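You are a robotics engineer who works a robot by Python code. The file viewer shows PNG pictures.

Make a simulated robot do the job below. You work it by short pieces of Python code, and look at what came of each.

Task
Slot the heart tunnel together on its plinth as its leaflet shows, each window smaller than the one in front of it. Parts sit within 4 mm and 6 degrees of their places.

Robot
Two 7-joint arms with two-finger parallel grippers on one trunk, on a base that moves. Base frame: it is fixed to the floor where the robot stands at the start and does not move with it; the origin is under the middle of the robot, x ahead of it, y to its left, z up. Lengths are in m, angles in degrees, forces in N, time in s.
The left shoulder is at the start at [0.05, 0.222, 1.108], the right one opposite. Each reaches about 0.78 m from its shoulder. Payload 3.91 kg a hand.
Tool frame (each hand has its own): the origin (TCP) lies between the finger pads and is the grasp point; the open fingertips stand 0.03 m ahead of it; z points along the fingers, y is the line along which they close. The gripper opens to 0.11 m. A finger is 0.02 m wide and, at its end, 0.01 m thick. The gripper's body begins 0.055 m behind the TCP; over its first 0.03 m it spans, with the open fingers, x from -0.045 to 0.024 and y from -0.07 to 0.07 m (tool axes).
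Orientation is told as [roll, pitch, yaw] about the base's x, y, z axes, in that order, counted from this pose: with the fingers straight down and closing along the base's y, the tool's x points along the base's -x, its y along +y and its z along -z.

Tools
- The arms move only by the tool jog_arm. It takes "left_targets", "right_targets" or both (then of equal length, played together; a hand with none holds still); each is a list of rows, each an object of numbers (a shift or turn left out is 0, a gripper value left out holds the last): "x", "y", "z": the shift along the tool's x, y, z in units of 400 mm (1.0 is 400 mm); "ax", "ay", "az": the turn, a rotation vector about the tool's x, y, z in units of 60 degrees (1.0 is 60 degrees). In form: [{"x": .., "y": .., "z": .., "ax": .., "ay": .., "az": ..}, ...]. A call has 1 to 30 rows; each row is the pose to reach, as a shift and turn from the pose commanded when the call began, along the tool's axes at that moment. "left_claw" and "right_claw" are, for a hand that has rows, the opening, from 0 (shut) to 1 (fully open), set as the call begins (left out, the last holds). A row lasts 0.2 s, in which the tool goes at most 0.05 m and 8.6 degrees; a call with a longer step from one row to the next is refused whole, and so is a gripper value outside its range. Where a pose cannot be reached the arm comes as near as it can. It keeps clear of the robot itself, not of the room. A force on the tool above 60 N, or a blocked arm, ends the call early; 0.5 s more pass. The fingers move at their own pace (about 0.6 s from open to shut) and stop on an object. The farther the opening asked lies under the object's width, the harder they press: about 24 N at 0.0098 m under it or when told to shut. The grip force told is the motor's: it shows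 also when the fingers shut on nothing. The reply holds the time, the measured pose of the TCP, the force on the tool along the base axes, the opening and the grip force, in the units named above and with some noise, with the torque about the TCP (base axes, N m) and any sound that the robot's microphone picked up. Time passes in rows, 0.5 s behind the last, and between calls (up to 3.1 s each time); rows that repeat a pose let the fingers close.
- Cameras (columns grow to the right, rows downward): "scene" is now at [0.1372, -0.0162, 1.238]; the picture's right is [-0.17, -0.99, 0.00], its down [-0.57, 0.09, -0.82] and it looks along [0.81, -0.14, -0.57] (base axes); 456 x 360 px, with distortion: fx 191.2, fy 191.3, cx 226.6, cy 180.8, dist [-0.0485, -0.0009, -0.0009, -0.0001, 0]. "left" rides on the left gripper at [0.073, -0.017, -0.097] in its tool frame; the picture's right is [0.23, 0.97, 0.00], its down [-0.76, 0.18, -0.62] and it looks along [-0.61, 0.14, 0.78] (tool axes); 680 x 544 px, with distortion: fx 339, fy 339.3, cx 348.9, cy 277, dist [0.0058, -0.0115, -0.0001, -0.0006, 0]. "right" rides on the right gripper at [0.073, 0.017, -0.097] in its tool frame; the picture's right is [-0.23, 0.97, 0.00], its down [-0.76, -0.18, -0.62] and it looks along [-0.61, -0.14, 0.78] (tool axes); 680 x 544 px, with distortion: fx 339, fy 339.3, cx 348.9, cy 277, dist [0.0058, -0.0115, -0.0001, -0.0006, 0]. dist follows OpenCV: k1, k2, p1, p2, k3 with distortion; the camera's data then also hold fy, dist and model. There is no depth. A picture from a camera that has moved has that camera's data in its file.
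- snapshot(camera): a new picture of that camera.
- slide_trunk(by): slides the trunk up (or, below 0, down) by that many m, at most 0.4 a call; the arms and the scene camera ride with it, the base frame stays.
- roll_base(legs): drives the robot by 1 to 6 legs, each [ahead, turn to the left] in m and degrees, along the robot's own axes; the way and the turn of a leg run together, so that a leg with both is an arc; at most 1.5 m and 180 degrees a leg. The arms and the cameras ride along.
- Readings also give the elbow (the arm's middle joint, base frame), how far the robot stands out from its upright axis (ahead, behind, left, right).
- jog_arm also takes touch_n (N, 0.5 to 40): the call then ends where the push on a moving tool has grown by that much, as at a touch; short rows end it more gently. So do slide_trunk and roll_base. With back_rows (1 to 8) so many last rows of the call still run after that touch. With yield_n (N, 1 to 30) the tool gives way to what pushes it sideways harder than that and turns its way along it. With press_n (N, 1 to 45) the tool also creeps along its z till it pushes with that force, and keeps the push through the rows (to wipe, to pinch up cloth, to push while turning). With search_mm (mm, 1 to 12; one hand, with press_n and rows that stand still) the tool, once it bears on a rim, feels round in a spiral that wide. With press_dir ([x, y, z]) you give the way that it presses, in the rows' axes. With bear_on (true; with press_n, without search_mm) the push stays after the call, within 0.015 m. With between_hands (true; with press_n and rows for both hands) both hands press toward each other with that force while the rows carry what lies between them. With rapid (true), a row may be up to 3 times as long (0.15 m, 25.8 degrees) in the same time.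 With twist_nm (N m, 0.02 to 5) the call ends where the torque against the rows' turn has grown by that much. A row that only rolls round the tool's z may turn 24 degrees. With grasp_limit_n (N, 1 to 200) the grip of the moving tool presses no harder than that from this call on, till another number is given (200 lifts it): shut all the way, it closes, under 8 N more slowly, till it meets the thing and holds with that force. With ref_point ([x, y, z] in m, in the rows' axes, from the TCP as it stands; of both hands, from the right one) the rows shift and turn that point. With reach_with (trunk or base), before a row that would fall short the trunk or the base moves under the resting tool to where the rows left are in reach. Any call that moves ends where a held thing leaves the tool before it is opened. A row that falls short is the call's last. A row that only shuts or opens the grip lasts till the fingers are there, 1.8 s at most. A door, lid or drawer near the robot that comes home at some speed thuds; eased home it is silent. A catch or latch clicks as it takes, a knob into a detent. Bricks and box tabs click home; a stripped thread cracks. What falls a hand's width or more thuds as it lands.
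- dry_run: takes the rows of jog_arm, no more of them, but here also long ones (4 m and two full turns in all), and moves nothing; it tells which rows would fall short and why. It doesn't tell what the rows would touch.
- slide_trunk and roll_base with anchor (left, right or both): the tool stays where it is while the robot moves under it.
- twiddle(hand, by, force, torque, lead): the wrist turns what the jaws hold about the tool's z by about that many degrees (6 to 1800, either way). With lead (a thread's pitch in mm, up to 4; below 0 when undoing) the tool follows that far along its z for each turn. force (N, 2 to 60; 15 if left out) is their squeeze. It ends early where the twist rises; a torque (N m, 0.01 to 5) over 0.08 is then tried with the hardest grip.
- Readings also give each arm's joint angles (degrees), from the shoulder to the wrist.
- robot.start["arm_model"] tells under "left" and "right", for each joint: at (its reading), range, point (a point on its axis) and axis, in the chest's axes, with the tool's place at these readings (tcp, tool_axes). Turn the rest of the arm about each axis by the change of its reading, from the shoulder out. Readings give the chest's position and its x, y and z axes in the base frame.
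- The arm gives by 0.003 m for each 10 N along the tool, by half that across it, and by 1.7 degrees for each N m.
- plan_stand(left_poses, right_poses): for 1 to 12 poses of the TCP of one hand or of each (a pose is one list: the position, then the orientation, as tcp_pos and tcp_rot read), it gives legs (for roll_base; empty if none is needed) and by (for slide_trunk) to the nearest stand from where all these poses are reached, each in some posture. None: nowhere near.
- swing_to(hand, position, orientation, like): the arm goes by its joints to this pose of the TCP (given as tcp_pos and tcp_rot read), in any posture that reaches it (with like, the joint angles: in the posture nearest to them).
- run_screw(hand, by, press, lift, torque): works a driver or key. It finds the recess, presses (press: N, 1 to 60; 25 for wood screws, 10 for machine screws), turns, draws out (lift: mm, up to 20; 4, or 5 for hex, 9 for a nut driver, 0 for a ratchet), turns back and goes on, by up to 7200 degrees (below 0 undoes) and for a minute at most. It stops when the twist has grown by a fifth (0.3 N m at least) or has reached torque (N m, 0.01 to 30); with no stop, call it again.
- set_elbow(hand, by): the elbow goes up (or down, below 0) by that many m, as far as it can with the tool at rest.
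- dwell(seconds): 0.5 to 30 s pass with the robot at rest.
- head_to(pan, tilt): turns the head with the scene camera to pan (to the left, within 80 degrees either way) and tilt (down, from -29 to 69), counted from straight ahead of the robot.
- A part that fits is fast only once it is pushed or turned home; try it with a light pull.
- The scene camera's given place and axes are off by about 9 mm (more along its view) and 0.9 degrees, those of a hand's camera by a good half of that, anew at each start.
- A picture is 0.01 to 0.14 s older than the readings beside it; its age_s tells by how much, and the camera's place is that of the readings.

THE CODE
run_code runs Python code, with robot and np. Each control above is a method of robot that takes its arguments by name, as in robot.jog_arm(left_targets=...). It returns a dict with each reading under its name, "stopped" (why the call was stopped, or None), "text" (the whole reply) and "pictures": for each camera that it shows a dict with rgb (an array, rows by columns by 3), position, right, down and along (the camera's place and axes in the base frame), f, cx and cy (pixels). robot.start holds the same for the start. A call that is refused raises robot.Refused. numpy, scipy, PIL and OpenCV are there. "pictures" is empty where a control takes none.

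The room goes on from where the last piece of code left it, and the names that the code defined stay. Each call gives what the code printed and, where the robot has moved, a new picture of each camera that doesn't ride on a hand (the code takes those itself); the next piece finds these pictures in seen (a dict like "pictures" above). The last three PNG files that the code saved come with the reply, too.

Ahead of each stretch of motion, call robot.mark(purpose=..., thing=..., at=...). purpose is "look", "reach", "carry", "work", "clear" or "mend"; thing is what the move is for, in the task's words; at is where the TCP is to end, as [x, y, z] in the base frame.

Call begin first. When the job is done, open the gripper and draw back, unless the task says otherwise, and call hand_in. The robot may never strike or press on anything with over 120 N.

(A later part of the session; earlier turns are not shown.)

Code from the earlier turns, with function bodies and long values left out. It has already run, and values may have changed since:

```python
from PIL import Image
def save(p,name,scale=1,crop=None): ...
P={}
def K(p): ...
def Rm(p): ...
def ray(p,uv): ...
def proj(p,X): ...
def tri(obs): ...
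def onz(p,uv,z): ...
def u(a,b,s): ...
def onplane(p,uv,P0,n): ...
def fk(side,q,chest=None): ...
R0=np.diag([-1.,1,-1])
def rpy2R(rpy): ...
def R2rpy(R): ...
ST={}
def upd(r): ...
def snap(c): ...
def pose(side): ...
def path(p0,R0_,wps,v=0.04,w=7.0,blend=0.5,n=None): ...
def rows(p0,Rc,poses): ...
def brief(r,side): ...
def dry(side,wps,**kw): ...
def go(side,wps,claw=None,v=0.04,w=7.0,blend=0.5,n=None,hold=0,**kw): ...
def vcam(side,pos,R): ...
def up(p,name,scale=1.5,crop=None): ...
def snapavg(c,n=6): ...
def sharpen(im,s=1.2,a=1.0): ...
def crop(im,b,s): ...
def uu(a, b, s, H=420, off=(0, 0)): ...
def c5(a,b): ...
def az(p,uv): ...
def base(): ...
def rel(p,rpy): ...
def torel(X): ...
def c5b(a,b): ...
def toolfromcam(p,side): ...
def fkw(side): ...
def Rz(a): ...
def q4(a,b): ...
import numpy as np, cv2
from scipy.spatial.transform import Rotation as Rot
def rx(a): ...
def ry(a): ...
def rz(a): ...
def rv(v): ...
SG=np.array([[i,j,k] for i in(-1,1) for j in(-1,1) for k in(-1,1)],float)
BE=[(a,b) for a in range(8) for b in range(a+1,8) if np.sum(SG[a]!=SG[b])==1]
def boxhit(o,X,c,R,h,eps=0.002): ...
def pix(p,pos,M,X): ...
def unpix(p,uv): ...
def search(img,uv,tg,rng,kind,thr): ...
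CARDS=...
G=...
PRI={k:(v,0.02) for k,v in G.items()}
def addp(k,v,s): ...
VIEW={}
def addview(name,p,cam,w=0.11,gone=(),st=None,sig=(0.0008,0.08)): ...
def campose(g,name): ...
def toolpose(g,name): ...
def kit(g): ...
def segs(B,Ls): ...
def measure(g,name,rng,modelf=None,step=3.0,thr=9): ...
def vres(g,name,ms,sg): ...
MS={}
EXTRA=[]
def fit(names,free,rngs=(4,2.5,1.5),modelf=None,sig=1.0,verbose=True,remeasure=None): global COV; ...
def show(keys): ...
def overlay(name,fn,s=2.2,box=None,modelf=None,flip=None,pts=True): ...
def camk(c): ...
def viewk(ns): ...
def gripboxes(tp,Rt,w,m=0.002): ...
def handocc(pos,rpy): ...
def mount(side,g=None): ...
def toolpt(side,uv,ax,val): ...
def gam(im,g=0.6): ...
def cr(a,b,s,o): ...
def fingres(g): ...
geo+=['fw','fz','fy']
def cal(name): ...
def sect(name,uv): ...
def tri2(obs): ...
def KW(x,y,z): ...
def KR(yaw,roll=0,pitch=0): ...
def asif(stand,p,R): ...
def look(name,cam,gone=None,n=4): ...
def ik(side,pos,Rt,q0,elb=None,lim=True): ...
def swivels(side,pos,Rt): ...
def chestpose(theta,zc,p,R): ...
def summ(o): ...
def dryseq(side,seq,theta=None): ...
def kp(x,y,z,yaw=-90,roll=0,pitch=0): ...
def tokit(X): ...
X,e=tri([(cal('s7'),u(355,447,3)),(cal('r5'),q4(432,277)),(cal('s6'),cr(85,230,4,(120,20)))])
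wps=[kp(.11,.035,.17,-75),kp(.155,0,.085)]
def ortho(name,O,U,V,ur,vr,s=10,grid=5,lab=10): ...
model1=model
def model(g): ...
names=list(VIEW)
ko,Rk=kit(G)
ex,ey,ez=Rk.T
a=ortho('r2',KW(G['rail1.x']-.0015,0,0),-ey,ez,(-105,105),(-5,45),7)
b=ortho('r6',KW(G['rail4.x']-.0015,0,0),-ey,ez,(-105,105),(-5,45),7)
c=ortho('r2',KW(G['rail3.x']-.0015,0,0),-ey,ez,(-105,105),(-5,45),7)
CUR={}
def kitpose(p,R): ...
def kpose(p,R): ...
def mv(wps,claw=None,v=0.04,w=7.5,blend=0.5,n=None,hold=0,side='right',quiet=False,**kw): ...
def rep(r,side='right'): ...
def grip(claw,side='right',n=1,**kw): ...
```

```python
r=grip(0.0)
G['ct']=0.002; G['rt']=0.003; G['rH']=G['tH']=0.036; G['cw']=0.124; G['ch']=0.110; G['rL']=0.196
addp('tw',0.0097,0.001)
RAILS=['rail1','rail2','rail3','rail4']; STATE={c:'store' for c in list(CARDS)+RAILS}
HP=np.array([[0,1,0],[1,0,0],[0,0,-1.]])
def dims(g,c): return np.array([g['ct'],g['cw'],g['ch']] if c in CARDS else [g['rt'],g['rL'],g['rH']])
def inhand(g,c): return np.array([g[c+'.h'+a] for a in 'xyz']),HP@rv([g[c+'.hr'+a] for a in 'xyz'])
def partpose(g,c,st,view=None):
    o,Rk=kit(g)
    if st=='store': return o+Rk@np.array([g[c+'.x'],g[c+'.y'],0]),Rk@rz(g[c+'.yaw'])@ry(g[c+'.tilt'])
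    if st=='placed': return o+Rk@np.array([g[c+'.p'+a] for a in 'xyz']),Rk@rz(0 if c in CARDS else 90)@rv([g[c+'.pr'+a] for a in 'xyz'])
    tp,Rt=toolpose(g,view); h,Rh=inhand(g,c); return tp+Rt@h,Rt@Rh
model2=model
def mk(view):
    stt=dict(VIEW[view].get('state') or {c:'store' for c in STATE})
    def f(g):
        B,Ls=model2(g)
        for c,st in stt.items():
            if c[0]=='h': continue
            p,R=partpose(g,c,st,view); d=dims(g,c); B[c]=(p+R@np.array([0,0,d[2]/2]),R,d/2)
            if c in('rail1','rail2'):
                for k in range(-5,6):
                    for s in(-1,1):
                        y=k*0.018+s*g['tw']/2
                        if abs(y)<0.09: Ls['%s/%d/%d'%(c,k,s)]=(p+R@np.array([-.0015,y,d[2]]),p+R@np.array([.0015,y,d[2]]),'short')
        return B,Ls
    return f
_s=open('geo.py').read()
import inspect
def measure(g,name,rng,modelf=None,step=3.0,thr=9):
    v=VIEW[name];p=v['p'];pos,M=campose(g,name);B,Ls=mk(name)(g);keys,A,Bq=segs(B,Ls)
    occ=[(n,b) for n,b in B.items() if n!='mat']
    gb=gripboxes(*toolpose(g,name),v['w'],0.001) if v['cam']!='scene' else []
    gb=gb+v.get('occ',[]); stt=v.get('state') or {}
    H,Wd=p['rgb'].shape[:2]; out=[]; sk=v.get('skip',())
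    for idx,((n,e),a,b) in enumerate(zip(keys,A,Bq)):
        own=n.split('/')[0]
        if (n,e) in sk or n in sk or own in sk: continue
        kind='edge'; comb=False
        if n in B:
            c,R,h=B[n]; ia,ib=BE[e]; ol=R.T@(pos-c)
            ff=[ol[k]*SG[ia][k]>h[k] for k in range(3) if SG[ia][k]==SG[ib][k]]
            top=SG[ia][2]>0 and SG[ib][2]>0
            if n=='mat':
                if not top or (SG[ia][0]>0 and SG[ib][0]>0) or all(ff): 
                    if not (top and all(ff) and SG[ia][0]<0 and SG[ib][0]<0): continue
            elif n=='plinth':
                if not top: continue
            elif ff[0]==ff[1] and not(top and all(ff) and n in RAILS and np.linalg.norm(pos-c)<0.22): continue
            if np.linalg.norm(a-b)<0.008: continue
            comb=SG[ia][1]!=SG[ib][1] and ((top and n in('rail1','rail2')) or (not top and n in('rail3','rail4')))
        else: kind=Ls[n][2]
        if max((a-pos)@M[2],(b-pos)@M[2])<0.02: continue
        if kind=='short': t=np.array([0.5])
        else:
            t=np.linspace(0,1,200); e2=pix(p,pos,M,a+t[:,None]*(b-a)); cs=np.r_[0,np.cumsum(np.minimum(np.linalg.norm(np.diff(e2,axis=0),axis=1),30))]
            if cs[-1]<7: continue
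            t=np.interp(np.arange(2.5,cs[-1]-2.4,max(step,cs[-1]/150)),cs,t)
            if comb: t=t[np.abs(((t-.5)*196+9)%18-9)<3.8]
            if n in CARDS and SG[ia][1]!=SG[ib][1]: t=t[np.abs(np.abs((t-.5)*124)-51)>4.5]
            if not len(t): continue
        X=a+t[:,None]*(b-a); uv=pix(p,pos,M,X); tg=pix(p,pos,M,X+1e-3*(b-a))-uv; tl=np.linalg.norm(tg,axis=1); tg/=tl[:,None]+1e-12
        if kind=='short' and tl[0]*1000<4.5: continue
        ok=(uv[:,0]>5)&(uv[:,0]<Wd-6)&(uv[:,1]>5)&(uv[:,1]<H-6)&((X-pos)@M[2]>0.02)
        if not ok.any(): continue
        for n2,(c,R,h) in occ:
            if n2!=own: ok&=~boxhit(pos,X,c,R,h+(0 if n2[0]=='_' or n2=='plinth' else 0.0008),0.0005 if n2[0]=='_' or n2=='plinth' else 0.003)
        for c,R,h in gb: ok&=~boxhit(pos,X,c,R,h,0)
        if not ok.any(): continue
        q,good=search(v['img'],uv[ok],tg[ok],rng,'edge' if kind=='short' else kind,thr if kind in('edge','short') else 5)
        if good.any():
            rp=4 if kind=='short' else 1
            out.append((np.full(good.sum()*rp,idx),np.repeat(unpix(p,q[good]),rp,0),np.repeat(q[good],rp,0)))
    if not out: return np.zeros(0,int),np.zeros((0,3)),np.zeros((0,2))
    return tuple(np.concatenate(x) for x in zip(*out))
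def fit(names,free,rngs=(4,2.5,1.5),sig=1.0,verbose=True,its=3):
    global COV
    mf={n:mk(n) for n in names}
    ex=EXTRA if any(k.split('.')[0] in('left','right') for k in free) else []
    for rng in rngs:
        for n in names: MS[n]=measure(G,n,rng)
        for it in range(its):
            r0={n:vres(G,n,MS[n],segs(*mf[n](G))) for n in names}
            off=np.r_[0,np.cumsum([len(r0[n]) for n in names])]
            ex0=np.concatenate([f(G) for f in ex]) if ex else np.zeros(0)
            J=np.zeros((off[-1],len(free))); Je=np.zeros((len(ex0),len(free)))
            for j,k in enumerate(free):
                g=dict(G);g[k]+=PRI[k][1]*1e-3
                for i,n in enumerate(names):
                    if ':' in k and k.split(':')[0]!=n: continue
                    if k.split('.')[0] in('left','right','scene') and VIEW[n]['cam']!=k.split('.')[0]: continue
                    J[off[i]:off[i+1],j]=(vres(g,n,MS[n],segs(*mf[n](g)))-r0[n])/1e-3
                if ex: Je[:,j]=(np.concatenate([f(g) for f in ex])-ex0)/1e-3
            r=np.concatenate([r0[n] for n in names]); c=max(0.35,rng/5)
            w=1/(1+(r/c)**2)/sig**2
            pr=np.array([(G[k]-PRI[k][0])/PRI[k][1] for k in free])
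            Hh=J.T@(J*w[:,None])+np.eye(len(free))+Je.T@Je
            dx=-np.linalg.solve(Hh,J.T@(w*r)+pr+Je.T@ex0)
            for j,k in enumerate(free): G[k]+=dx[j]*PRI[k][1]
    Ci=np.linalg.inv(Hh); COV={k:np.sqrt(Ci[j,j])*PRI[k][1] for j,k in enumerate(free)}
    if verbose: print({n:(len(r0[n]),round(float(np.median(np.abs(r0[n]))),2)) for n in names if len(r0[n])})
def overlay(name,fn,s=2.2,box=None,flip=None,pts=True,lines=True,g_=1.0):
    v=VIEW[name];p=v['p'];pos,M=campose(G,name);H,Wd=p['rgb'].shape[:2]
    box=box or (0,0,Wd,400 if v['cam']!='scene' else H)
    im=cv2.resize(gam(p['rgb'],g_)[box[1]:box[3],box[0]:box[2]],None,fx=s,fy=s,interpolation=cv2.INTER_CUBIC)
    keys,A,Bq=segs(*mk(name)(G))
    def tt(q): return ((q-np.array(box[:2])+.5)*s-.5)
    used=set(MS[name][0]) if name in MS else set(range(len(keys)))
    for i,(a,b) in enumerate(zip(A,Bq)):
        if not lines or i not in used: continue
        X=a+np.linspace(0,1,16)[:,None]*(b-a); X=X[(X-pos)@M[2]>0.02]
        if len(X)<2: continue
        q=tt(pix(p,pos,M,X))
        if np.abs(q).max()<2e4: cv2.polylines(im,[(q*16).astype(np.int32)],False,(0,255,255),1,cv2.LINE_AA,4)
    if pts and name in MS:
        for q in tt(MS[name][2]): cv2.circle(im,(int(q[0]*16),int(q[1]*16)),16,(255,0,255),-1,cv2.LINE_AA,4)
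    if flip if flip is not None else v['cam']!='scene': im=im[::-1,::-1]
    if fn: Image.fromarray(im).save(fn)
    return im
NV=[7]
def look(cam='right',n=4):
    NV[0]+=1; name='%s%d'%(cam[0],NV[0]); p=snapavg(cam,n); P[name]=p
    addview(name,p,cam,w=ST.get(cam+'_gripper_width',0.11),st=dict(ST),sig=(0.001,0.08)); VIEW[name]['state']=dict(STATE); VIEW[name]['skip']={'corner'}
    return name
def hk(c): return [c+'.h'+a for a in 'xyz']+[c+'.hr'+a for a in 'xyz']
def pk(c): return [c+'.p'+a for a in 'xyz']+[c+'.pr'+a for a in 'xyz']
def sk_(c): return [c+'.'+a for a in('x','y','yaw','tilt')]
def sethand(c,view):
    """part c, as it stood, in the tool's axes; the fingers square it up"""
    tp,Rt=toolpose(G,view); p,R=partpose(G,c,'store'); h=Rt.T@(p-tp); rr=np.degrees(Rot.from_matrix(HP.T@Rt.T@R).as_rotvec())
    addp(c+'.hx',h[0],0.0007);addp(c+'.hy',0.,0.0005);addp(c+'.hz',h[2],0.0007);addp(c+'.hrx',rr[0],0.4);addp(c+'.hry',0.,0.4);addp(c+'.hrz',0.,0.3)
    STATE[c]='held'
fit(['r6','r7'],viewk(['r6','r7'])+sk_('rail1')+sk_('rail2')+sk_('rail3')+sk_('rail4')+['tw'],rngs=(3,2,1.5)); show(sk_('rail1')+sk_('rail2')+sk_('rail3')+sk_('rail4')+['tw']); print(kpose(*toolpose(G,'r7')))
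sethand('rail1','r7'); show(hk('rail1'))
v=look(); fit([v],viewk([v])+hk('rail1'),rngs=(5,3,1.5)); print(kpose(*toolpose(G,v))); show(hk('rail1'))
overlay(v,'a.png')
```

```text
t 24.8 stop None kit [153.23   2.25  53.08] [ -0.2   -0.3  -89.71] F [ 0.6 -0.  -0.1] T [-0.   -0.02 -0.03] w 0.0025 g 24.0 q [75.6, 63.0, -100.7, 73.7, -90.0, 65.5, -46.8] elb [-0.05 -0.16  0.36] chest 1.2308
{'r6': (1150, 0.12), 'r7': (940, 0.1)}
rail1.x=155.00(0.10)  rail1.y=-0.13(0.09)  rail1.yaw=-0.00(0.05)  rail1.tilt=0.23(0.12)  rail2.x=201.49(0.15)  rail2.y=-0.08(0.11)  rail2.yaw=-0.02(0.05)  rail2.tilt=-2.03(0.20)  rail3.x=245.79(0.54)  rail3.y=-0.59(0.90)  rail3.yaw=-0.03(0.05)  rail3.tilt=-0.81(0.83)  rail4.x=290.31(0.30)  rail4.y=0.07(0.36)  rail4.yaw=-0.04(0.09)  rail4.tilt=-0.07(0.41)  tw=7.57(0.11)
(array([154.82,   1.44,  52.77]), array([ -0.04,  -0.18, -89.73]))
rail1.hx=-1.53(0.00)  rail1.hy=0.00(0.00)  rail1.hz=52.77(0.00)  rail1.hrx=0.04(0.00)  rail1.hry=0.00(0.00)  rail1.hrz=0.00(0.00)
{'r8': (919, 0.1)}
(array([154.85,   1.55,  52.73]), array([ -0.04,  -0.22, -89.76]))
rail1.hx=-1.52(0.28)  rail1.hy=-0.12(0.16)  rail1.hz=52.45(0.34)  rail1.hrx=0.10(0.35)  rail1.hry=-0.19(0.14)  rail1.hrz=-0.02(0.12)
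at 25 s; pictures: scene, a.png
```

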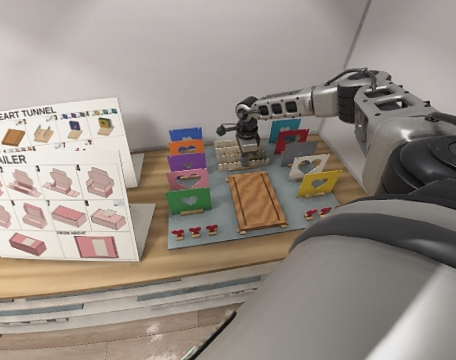

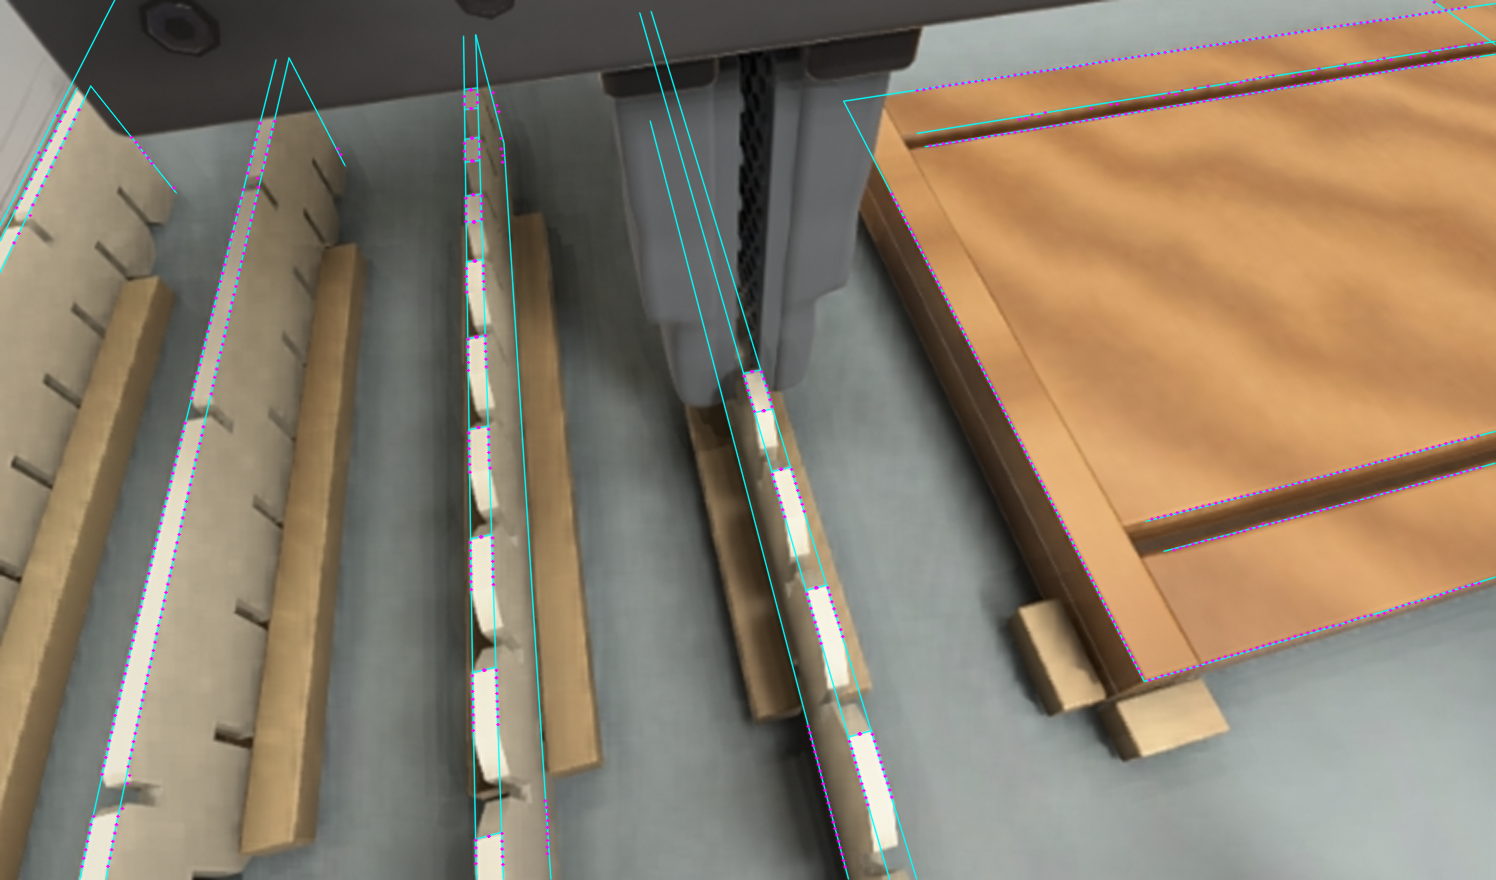

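```python
def tp_(c,x,y,z,yaw=0,pitch=0,roll=0):
    """tool pose that puts held part c's bottom middle at kit x,y,z"""
    ko,Rk=kit(G); Rp=Rk@rx(roll)@ry(pitch)@rz(yaw); h,Rh=inhand(G,c); Rt=Rp@Rh.T
    return KW(x,y,z)-Rt@h,Rt
def partkit(c,view,yaw0=0):
    ko,Rk=kit(G); p,R=partpose(G,c,VIEW[view]['state'][c],view)
    return (tokit(p)*1000).round(2),Rot.from_matrix(Rk.T@R@rz(-yaw0)).as_euler('XYZ',degrees=True).round(2)
def upv(d,R=None): p,Rc=CUR['right']; return (p+np.array([0,0,d]),Rc if R is None else R)
tgt=tp_('rail1',-0.0015,0.051,0.027,90,1.5)
robot.mark(purpose="carry",thing="first bottom comb",at=tp_('rail1',0,0.051,0.010,90)[0].tolist())
r=mv([upv(0.05),tp_('rail1',0.0,0.048,0.05,85,1.0),tgt],v=0.028,w=7.5,blend=0.8)
v=look(); fit([v],viewk([v])+hk('rail1'),rngs=(6,3,1.5)); print(kpose(*toolpose(G,v)),kpose(*tgt)); show(hk('rail1')); show(viewk([v])); print(partkit('rail1',v,90))
overlay(v,'a.png'); overlay(v,'b.png',pts=False,lines=False)
```

```text
t 28.5 stop None kit [-4.05 52.37 79.98] [-0.4  1.   0.1] F [-0.  -0.4  0.1] T [ 0.01 -0.03  0.01] w 0.0026 g 23.9 q [78.8, 72.2, -104.5, 115.1, -103.4, 69.7, -102.5] elb [-0.08 -0.2   0.38] chest 1.2305
{'r9': (839, 0.14)}
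(array([-4.13, 52.07, 78.76]), array([-0.44,  1.19,  0.24])) (array([-1.73, 51.3 , 79.47]), array([-0.19,  1.4 ,  0.03]))
rail1.hx=-1.51(0.28)  rail1.hy=-0.17(0.10)  rail1.hz=52.43(0.37)  rail1.hrx=0.08(0.35)  rail1.hry=-0.14(0.11)  rail1.hrz=0.02(0.10)
r9:t0=-0.13(0.14)  r9:t1=-0.40(0.15)  r9:t2=-0.66(0.14)  r9:r0=0.05(0.05)  r9:r1=-0.11(0.04)  r9:r2=-0.08(0.02)
(array([-3.71, 51.51, 26.31]), array([-0.3 ,  1.27,  0.25]))
at 28 s; pictures: scene, a.png, b.png
```

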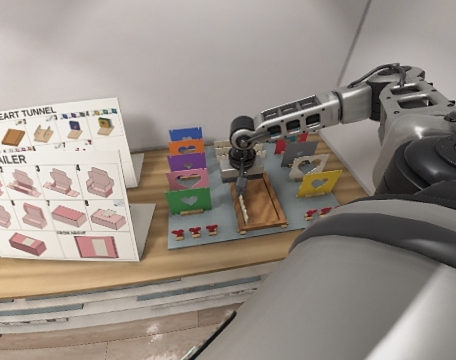

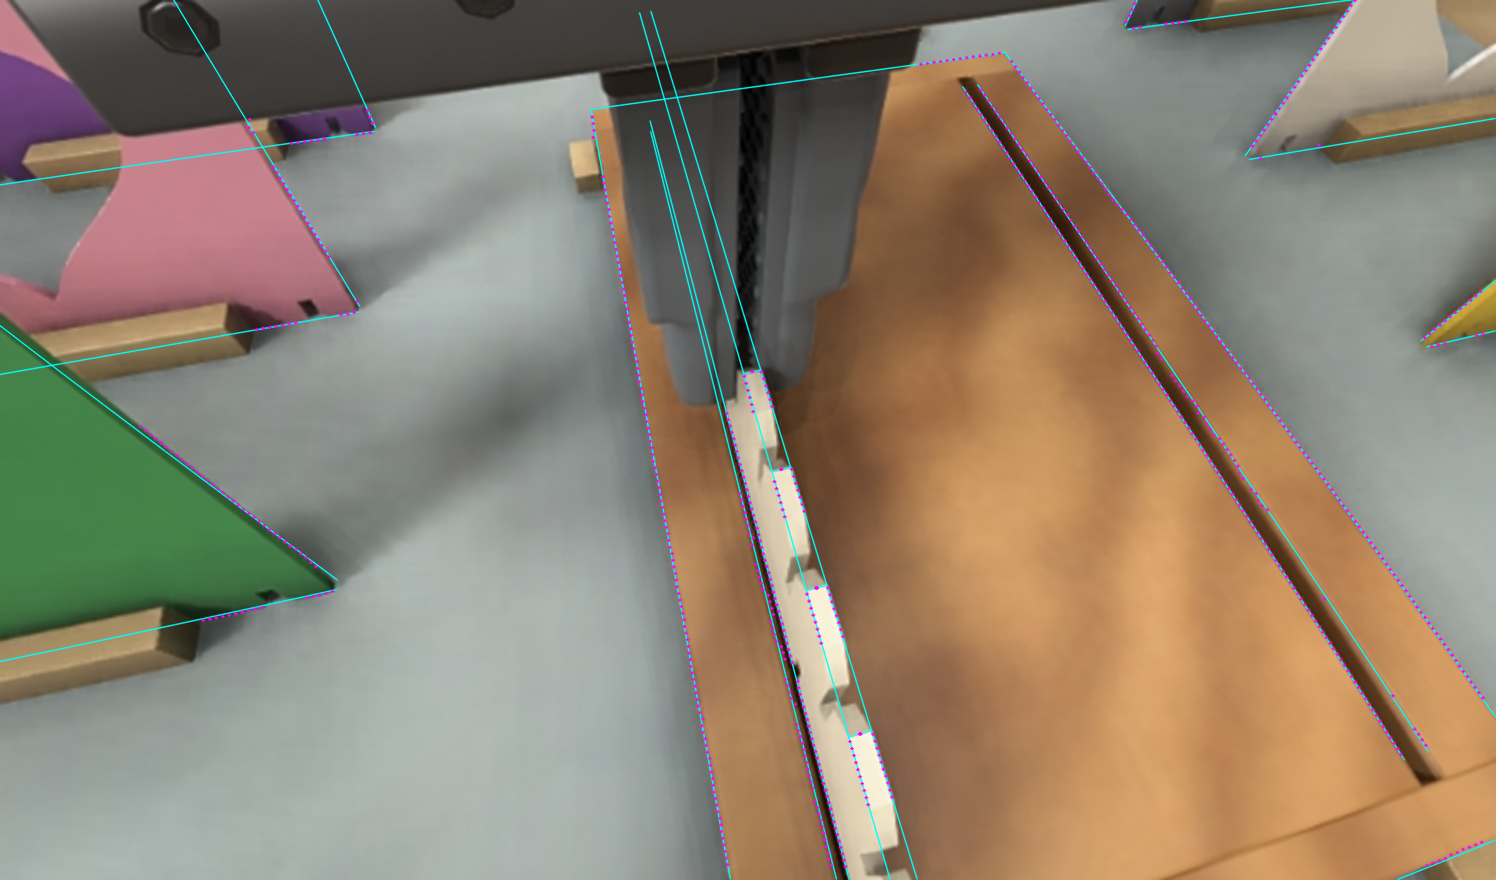

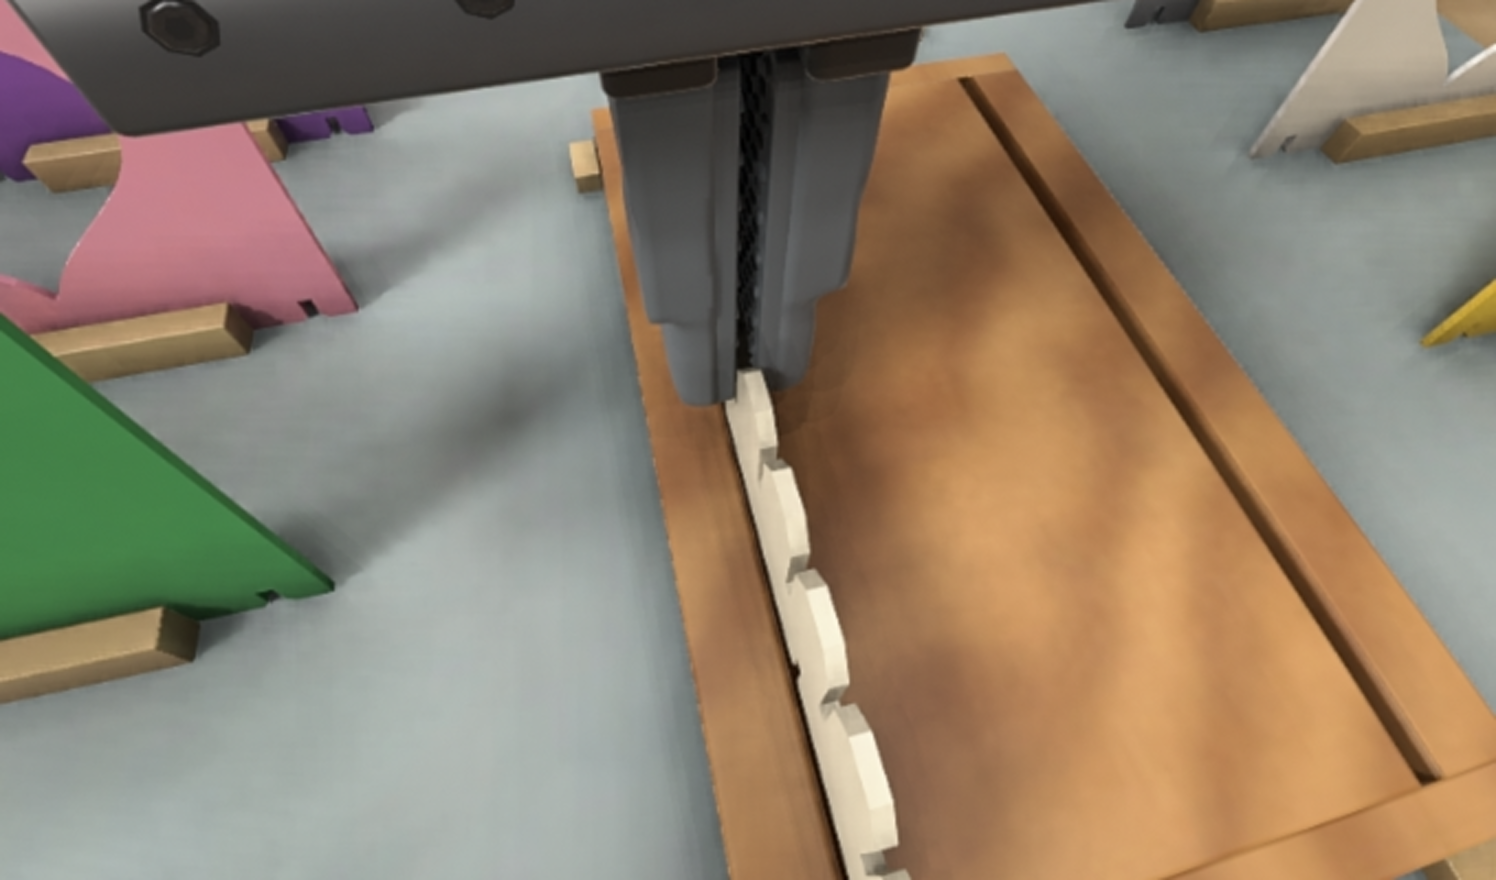

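```python
LOG=[]
def see(c=None,yaw0=0,extra=(),rngs=(5,3,1.5),reset=True):
    v=look(); fit([v],viewk([v])+(hk(c) if c else [])+list(extra),rngs=rngs); a=toolpose(G,v); b=CUR['right']
    ko,Rk=kit(G); e=(Rk.T@(a[0]-b[0])*1000).round(2); er=np.degrees(Rot.from_matrix(Rk.T@a[1]@b[1].T@Rk).as_rotvec()).round(2)
    print(v,'tool',kpose(*a),'err',e,er,'viewfix',np.array([G[k] for k in viewk([v])[:3]]).round(4)); LOG.append((v,e,er))
    if c: show(hk(c)); print(c,partkit(c,v,yaw0))
    if extra: show(extra)
    if reset: CUR['right']=a
    return v
CUR['right']=toolpose(G,v)
r=mv([tp_('rail1',-0.0017,0.051,0.0208,90,1.5)],n=3)
v=see('rail1',90)
overlay(v,'a.png',pts=False,lines=False)
```

```text
t 29.5 stop None kit [-0.89 51.52 73.78] [0.2  1.5  0.08] F [-0.1  0.5  0.5] T [ 0.02  0.01 -0.01] w 0.0026 g 23.6 q [78.1, 72.1, -104.5, 113.7, -102.9, 68.3, -103.8] elb [-0.07 -0.2   0.38] chest 1.2305
{'r10': (790, 0.11)}
r10 tool (array([-0.53, 51.09, 73.37]), array([0.18, 1.63, 0.13])) err [ 1.38 -0.21  0.11] [0.33 0.21 0.14] viewfix [ 0.0002  0.0006 -0.    ]
rail1.hx=-1.52(0.28)  rail1.hy=-0.20(0.10)  rail1.hz=52.46(0.35)  rail1.hrx=0.07(0.35)  rail1.hry=-0.08(0.11)  rail1.hrz=-0.02(0.10)
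rail1 (array([-0.49, 51.06, 20.89]), array([0.26, 1.69, 0.1 ]))
at 29 s; pictures: scene, a.png
```

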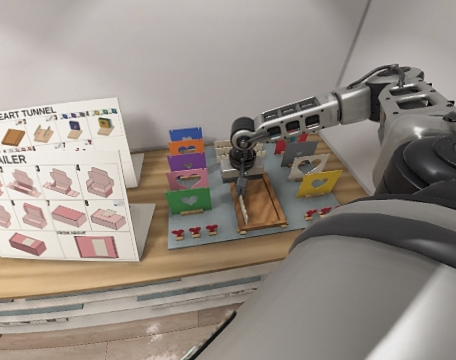

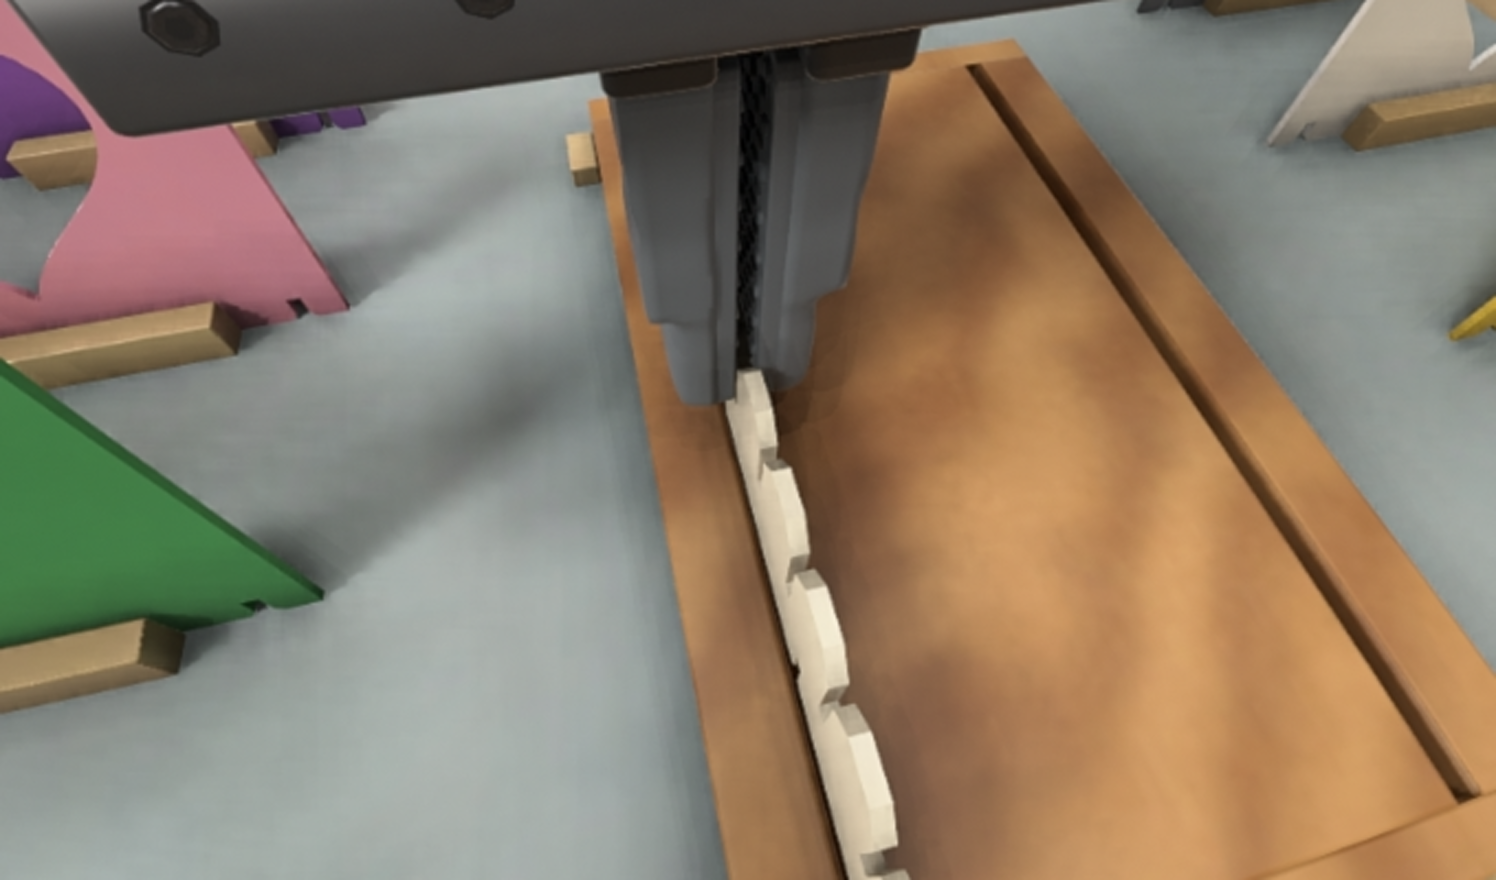

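```python
r=mv([tp_('rail1',0.0003,0.051,0.020,90,1.2),tp_('rail1',0.0003,0.051,0.0175,90,0),tp_('rail1',0.0001,0.051,0.006,90,0)],v=0.003,w=1.0,blend=0.2,touch_n=8)
v=see('rail1',90)
overlay(v,'a.png',pts=False,lines=False)
```

```text
t 31.7 stop stopped in row 8 (right hand): the force on the tool changed by as much as was asked; the commanded pose now lies on the row's line, as far along as the tool got kit [-2.71 51.2  63.08] [-0.2  -0.1  -0.21] F [ 0.5  0.7 -0.1] T [-0.04  0.04  0.02] w 0.0026 g 24.6 q [76.6, 71.4, -105.1, 114.0, -106.4, 67.0, -101.1] elb [-0.07 -0.2   0.37] chest 1.2305
    ["stopped in row 8 (right hand): the force on the tool changed by as much as was asked; the commanded pose now lies on the row's line, as far along as the tool got"]
{'r11': (704, 0.13)}
r11 tool (array([-1.78, 51.38, 62.75]), array([-0.22, -0.07, -0.19])) err [ 0.92  0.18 -0.33] [-0.02  0.03  0.02] viewfix [ 0.0002  0.0002 -0.001 ]
rail1.hx=-1.49(0.28)  rail1.hy=-0.20(0.25)  rail1.hz=52.46(0.34)  rail1.hrx=0.12(0.35)  rail1.hry=-0.06(0.36)  rail1.hrz=0.15(0.13)
rail1 (array([-0.23, 50.98, 10.3 ]), array([-0.16,  0.05, -0.04]))
at 32 s; pictures: scene, a.png
```

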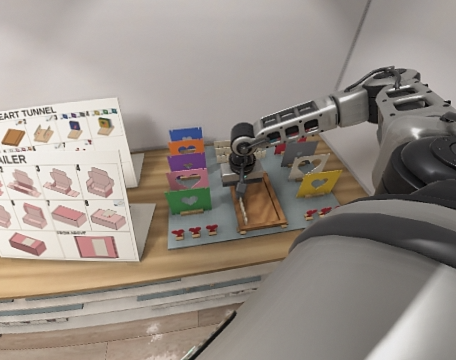

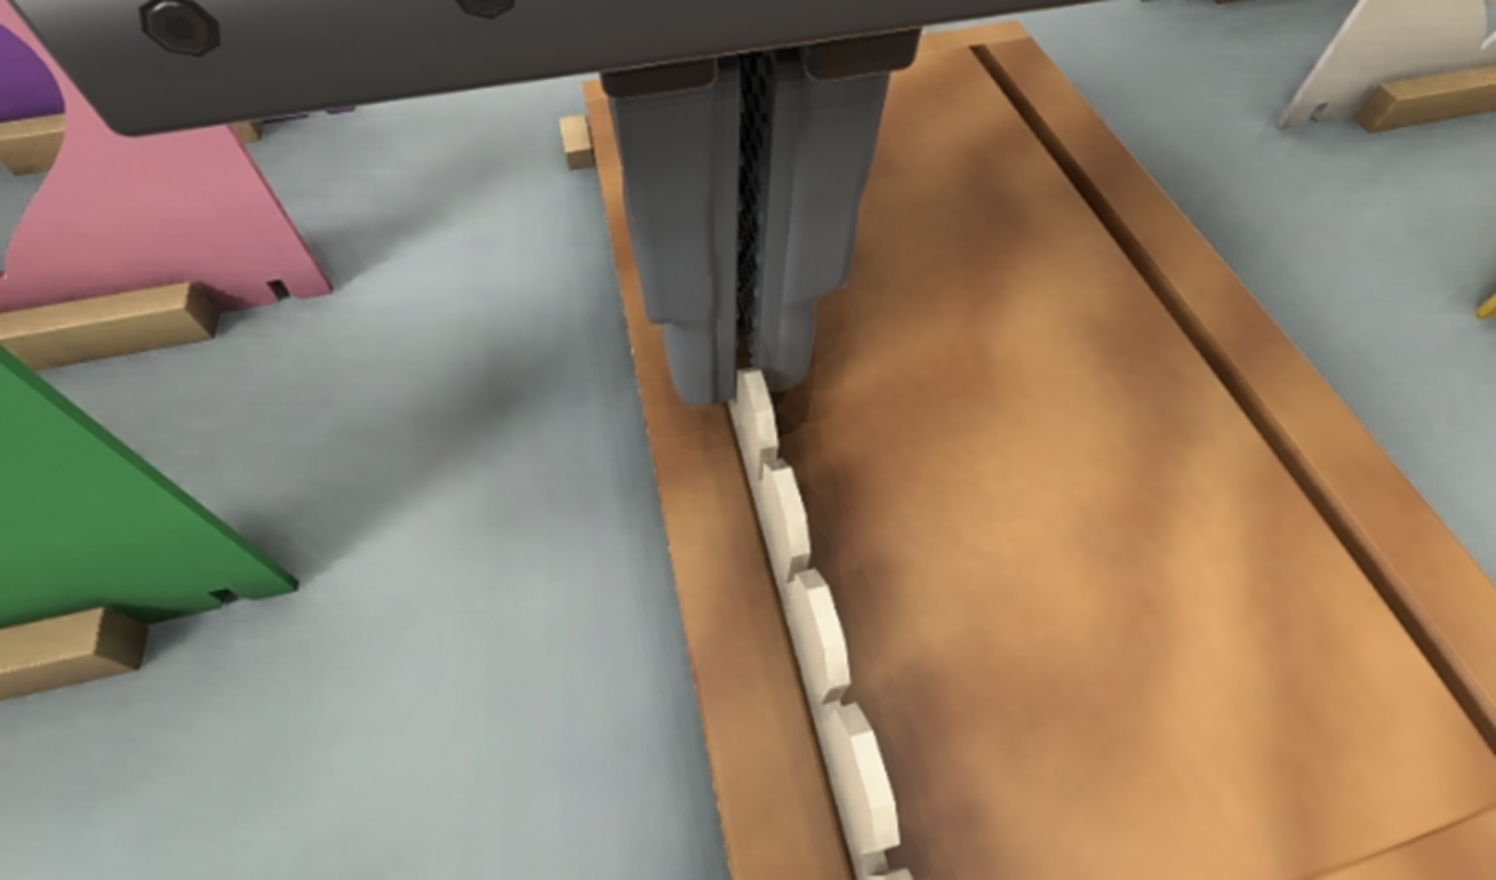

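```python
def setplaced(c,view,yaw0=0):
    p,a=partkit(c,view,yaw0); ko,Rk=kit(G); R=partpose(G,c,'held',view)[1]
    rr=np.degrees(Rot.from_matrix((Rk@rz(0 if c in CARDS else 90)).T@R).as_rotvec())
    for i,k in enumerate('xyz'): addp(c+'.p'+k,p[i]/1000,0.0006); addp(c+'.pr'+k,rr[i],[0.4,1.5,0.3][i])
    STATE[c]='placed'
setplaced('rail1',v,90)
robot.mark(purpose="clear",thing="first bottom comb",at=upv(0.03)[0].tolist())
r=grip(0.22)
robot.mark(purpose="reach",thing="second bottom comb",at=KW(.2003,0,.052).tolist())
r=mv([upv(0.04),kp(.19,0.003,.098,-88),kp(.2003,0,.082),kp(.2003,0,.052)],v=0.028,w=8,blend=0.6,hold=1)
v=see(extra=sk_('rail2')+pk('rail1'))
overlay(v,'a.png',pts=False)
```

```text
t 32.2 stop None kit [-1.23 50.74 62.88] [-0.2  -0.1  -0.21] F [-0.2  0.4 -0.5] T [-0.02  0.   -0.04] w 0.0248 g 0.0 q [76.6, 71.6, -105.1, 114.1, -106.4, 66.9, -101.2] elb [-0.07 -0.21  0.37] chest 1.2305
t 35.8 stop None kit [200.16  -0.29  52.48] [ -0.1    0.   -90.21] F [-0.5  0.6 -0.1] T [-0.01  0.02  0.  ] w 0.0248 g 0.1 q [73.0, 54.7, -95.6, 54.8, -86.9, 68.5, -57.7] elb [-0.04 -0.13  0.35] chest 1.2319
{'r12': (863, 0.1)}
r12 tool (array([201.81,  -0.11,  52.46]), array([ -0.08,   0.09, -90.22])) err [ 1.51 -0.11  0.46] [-0.08  0.09 -0.22] viewfix [0.0002 0.0002 0.0002]
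rail2.x=200.13(0.11)  rail2.y=-0.29(0.12)  rail2.yaw=0.01(0.07)  rail2.tilt=0.17(0.15)  rail1.px=-0.22(0.59)  rail1.py=50.95(0.42)  rail1.pz=10.30(0.60)  rail1.prx=0.06(0.40)  rail1.pry=-0.16(0.53)  rail1.prz=-0.05(0.24)
at 36 s; pictures: scene, a.png
```

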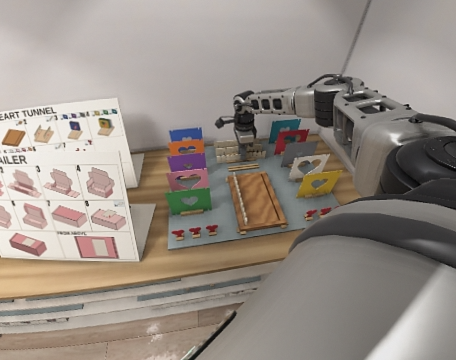

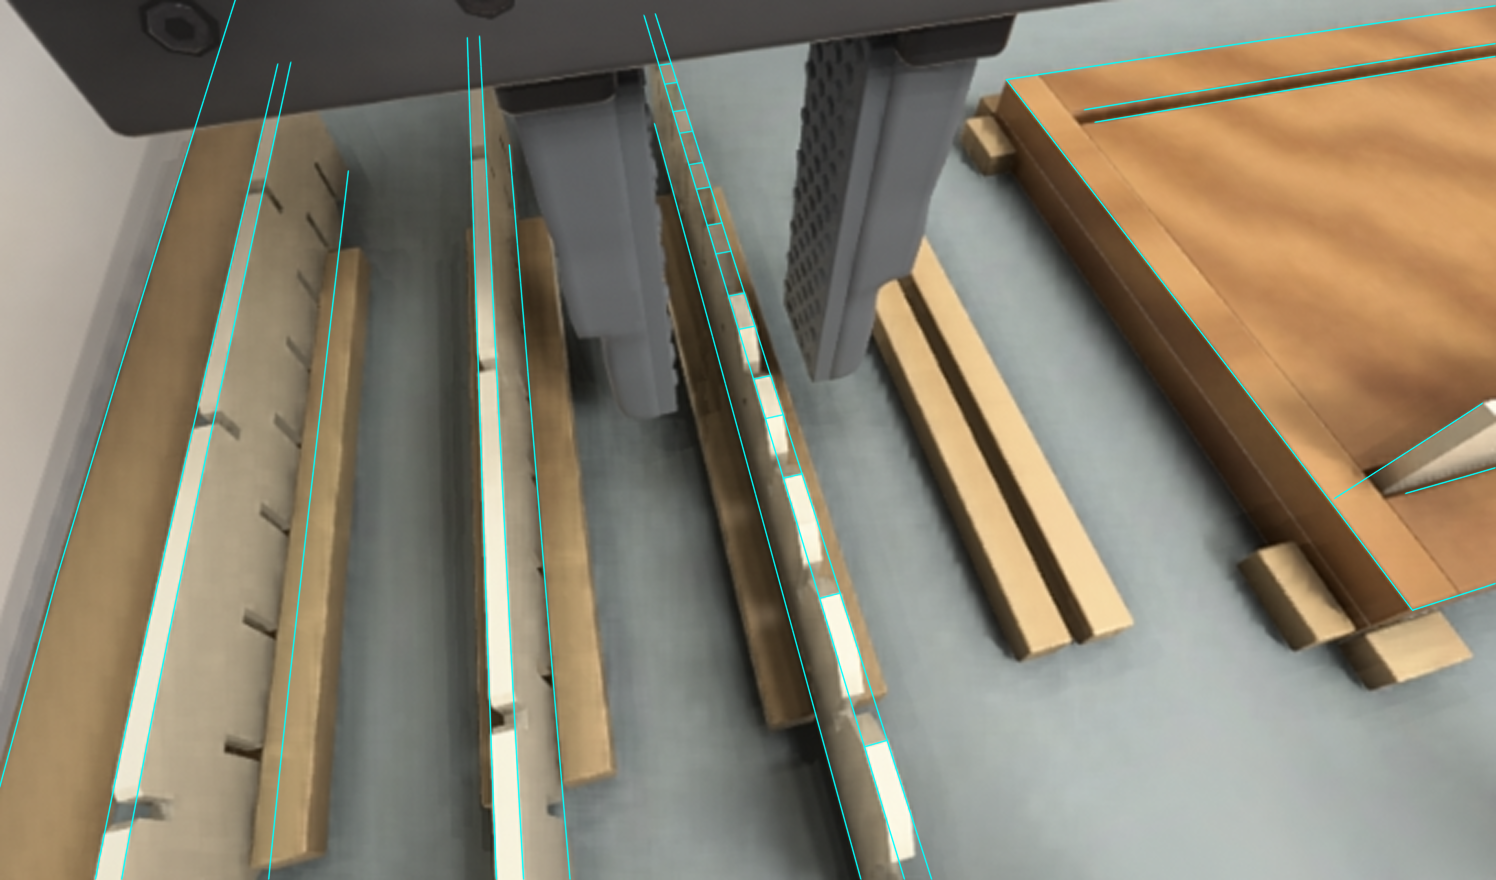

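```python
r=mv([kp(.2005,-.0002,.0523)],claw=0.0,n=2,hold=1)
sethand('rail2',v); v=see('rail2')
assert 0.0018<ST['right_gripper_width']<0.0035
tgt=tp_('rail2',-0.0012,-0.051,0.0265,90,1.5)
robot.mark(purpose="carry",thing="second bottom comb",at=tp_('rail2',0,-0.051,0.010,90)[0].tolist())
r=mv([upv(0.06),tp_('rail2',0.005,-0.048,0.062,85,1.0),tp_('rail2',-0.001,-0.051,0.04,90,1.5),tgt],v=0.028,w=7.5,blend=0.7,hold=1)
v=see('rail2',90)
overlay(v,'a.png',pts=False)
```

```text
t 36.4 stop None kit [199.34  -0.66  53.48] [ -0.1   -0.1  -89.81] F [ 0.5 -0.8 -0.4] T [ 0.03 -0.02 -0.03] w 0.0028 g 24.1 q [73.1, 55.1, -95.6, 55.8, -87.2, 68.4, -57.5] elb [-0.04 -0.13  0.35] chest 1.2319
{'r13': (814, 0.11)}
r13 tool (array([200.25,  -0.11,  52.76]), array([ -0.07,  -0.05, -89.8 ])) err [-0.25  0.09  0.46] [-0.07 -0.05  0.2 ] viewfix [ 0.0003 -0.0001 -0.0001]
rail2.hx=0.10(0.28)  rail2.hy=-0.26(0.16)  rail2.hz=52.55(0.34)  rail2.hrx=0.05(0.35)  rail2.hry=0.31(0.15)  rail2.hrz=0.09(0.12)
rail2 (array([200.03,  -0.07,   0.21]), array([-0.02,  0.26,  0.28]))
t 40.2 stop None kit [ -1.32 -52.27  79.88] [ 0.3   1.3  -0.22] F [ 0.3 -0.5 -0.4] T [ 0.03 -0.    0.01] w 0.0028 g 24.3 q [69.9, 90.4, -98.2, 116.2, -101.9, 65.1, -119.6] elb [-0.14 -0.27  0.4 ] chest 1.2319
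{'r14': (720, 0.15)}
r14 tool (array([ -1.54, -51.97,  78.75]), array([ 0.3 ,  1.25, -0.14])) err [-1.78 -0.95 -0.28] [-0.01 -0.21 -0.04] viewfix [-0.0004 -0.0006 -0.0003]
rail2.hx=0.12(0.28)  rail2.hy=-0.15(0.10)  rail2.hz=52.51(0.37)  rail2.hrx=0.07(0.35)  rail2.hry=-0.07(0.11)  rail2.hrz=0.06(0.10)
rail2 (array([ -2.81, -51.86,  26.25]), array([ 0.37,  1.32, -0.08]))
at 40 s; pictures: scene, a.png
```

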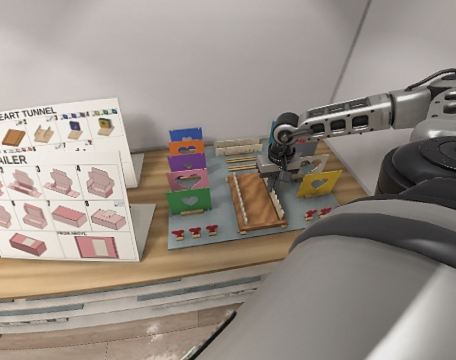

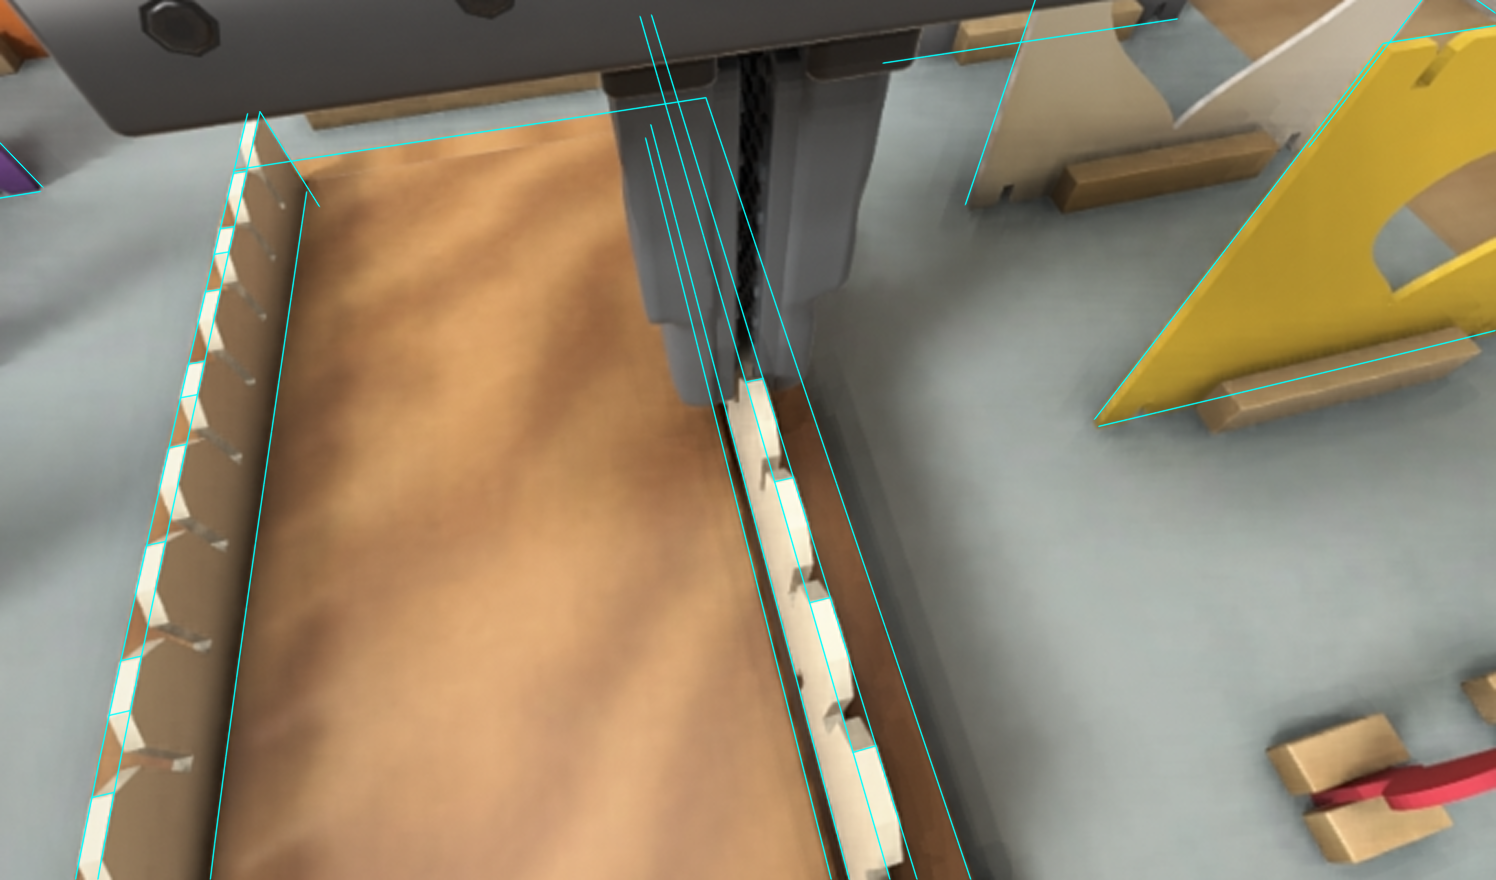

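```python
r=mv([tp_('rail2',-0.0018,-0.0511,0.0208,90,1.5)],n=3)
v=see('rail2',90); p,a=partkit('rail2',v,90)
if p[2]<21.4 and abs(p[1]+51)<0.6 and ST['right_contact_force'][2]<1.8:
    r=mv([tp_('rail2',0.0004,-0.051,0.020,90,1.2),tp_('rail2',0.0004,-0.051,0.0175,90,0),tp_('rail2',0.0002,-0.051,0.006,90,0)],v=0.003,w=1.0,blend=0.2,touch_n=8)
    v=see('rail2',90)
overlay(v,'a.png',pts=False,lines=False)
```

```text
t 41.2 stop None kit [ -0.56 -51.    72.88] [-0.3   1.2  -0.21] F [-0.4  0.2 -0.6] T [-0.02  0.01  0.02] w 0.0028 g 24.2 q [69.3, 89.4, -98.6, 115.5, -102.7, 64.7, -118.8] elb [-0.14 -0.27  0.4 ] chest 1.2319
{'r15': (693, 0.14)}
r15 tool (array([ -1.06, -50.98,  72.76]), array([-0.1 ,  1.33, -0.2 ])) err [-0.7  -0.1  -0.54] [-0.03 -0.1  -0.15] viewfix [-0.0006  0.0003  0.0008]
rail2.hx=0.15(0.28)  rail2.hy=-0.19(0.10)  rail2.hz=52.53(0.37)  rail2.hrx=0.08(0.35)  rail2.hry=-0.07(0.11)  rail2.hrz=0.16(0.10)
rail2 (array([ -2.43, -51.26,  20.25]), array([-0.03,  1.41, -0.05]))
t 43.3 stop stopped in row 8 (right hand): the force on the tool changed by as much as was asked; the commanded pose now lies on the row's line, as far along as the tool got kit [  0.28 -50.04  64.18] [ 0.2  -0.1  -0.11] F [-0.8 -1.4  1.3] T [ 0.02  0.05 -0.01] w 0.0028 g 24.5 q [67.9, 88.8, -99.1, 115.0, -104.9, 62.1, -117.8] elb [-0.13 -0.27  0.39] chest 1.2318
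    ["stopped in row 8 (right hand): the force on the tool changed by as much as was asked; the commanded pose now lies on the row's line, as far along as the tool got"]
{'r16': (548, 0.18)}
r16 tool (array([  1.1 , -50.78,  62.92]), array([ 0.14,  0.02, -0.12])) err [ 0.82 -0.75 -1.25] [-0.06  0.12 -0.01] viewfix [-0.0006 -0.0007 -0.0004]
rail2.hx=0.15(0.28)  rail2.hy=-0.19(0.25)  rail2.hz=52.56(0.38)  rail2.hrx=0.10(0.35)  rail2.hry=-0.06(0.36)  rail2.hrz=0.17(0.13)
rail2 (array([  0.93, -50.85,  10.36]), array([0.19, 0.13, 0.04]))
at 43 s; pictures: scene, a.png
```

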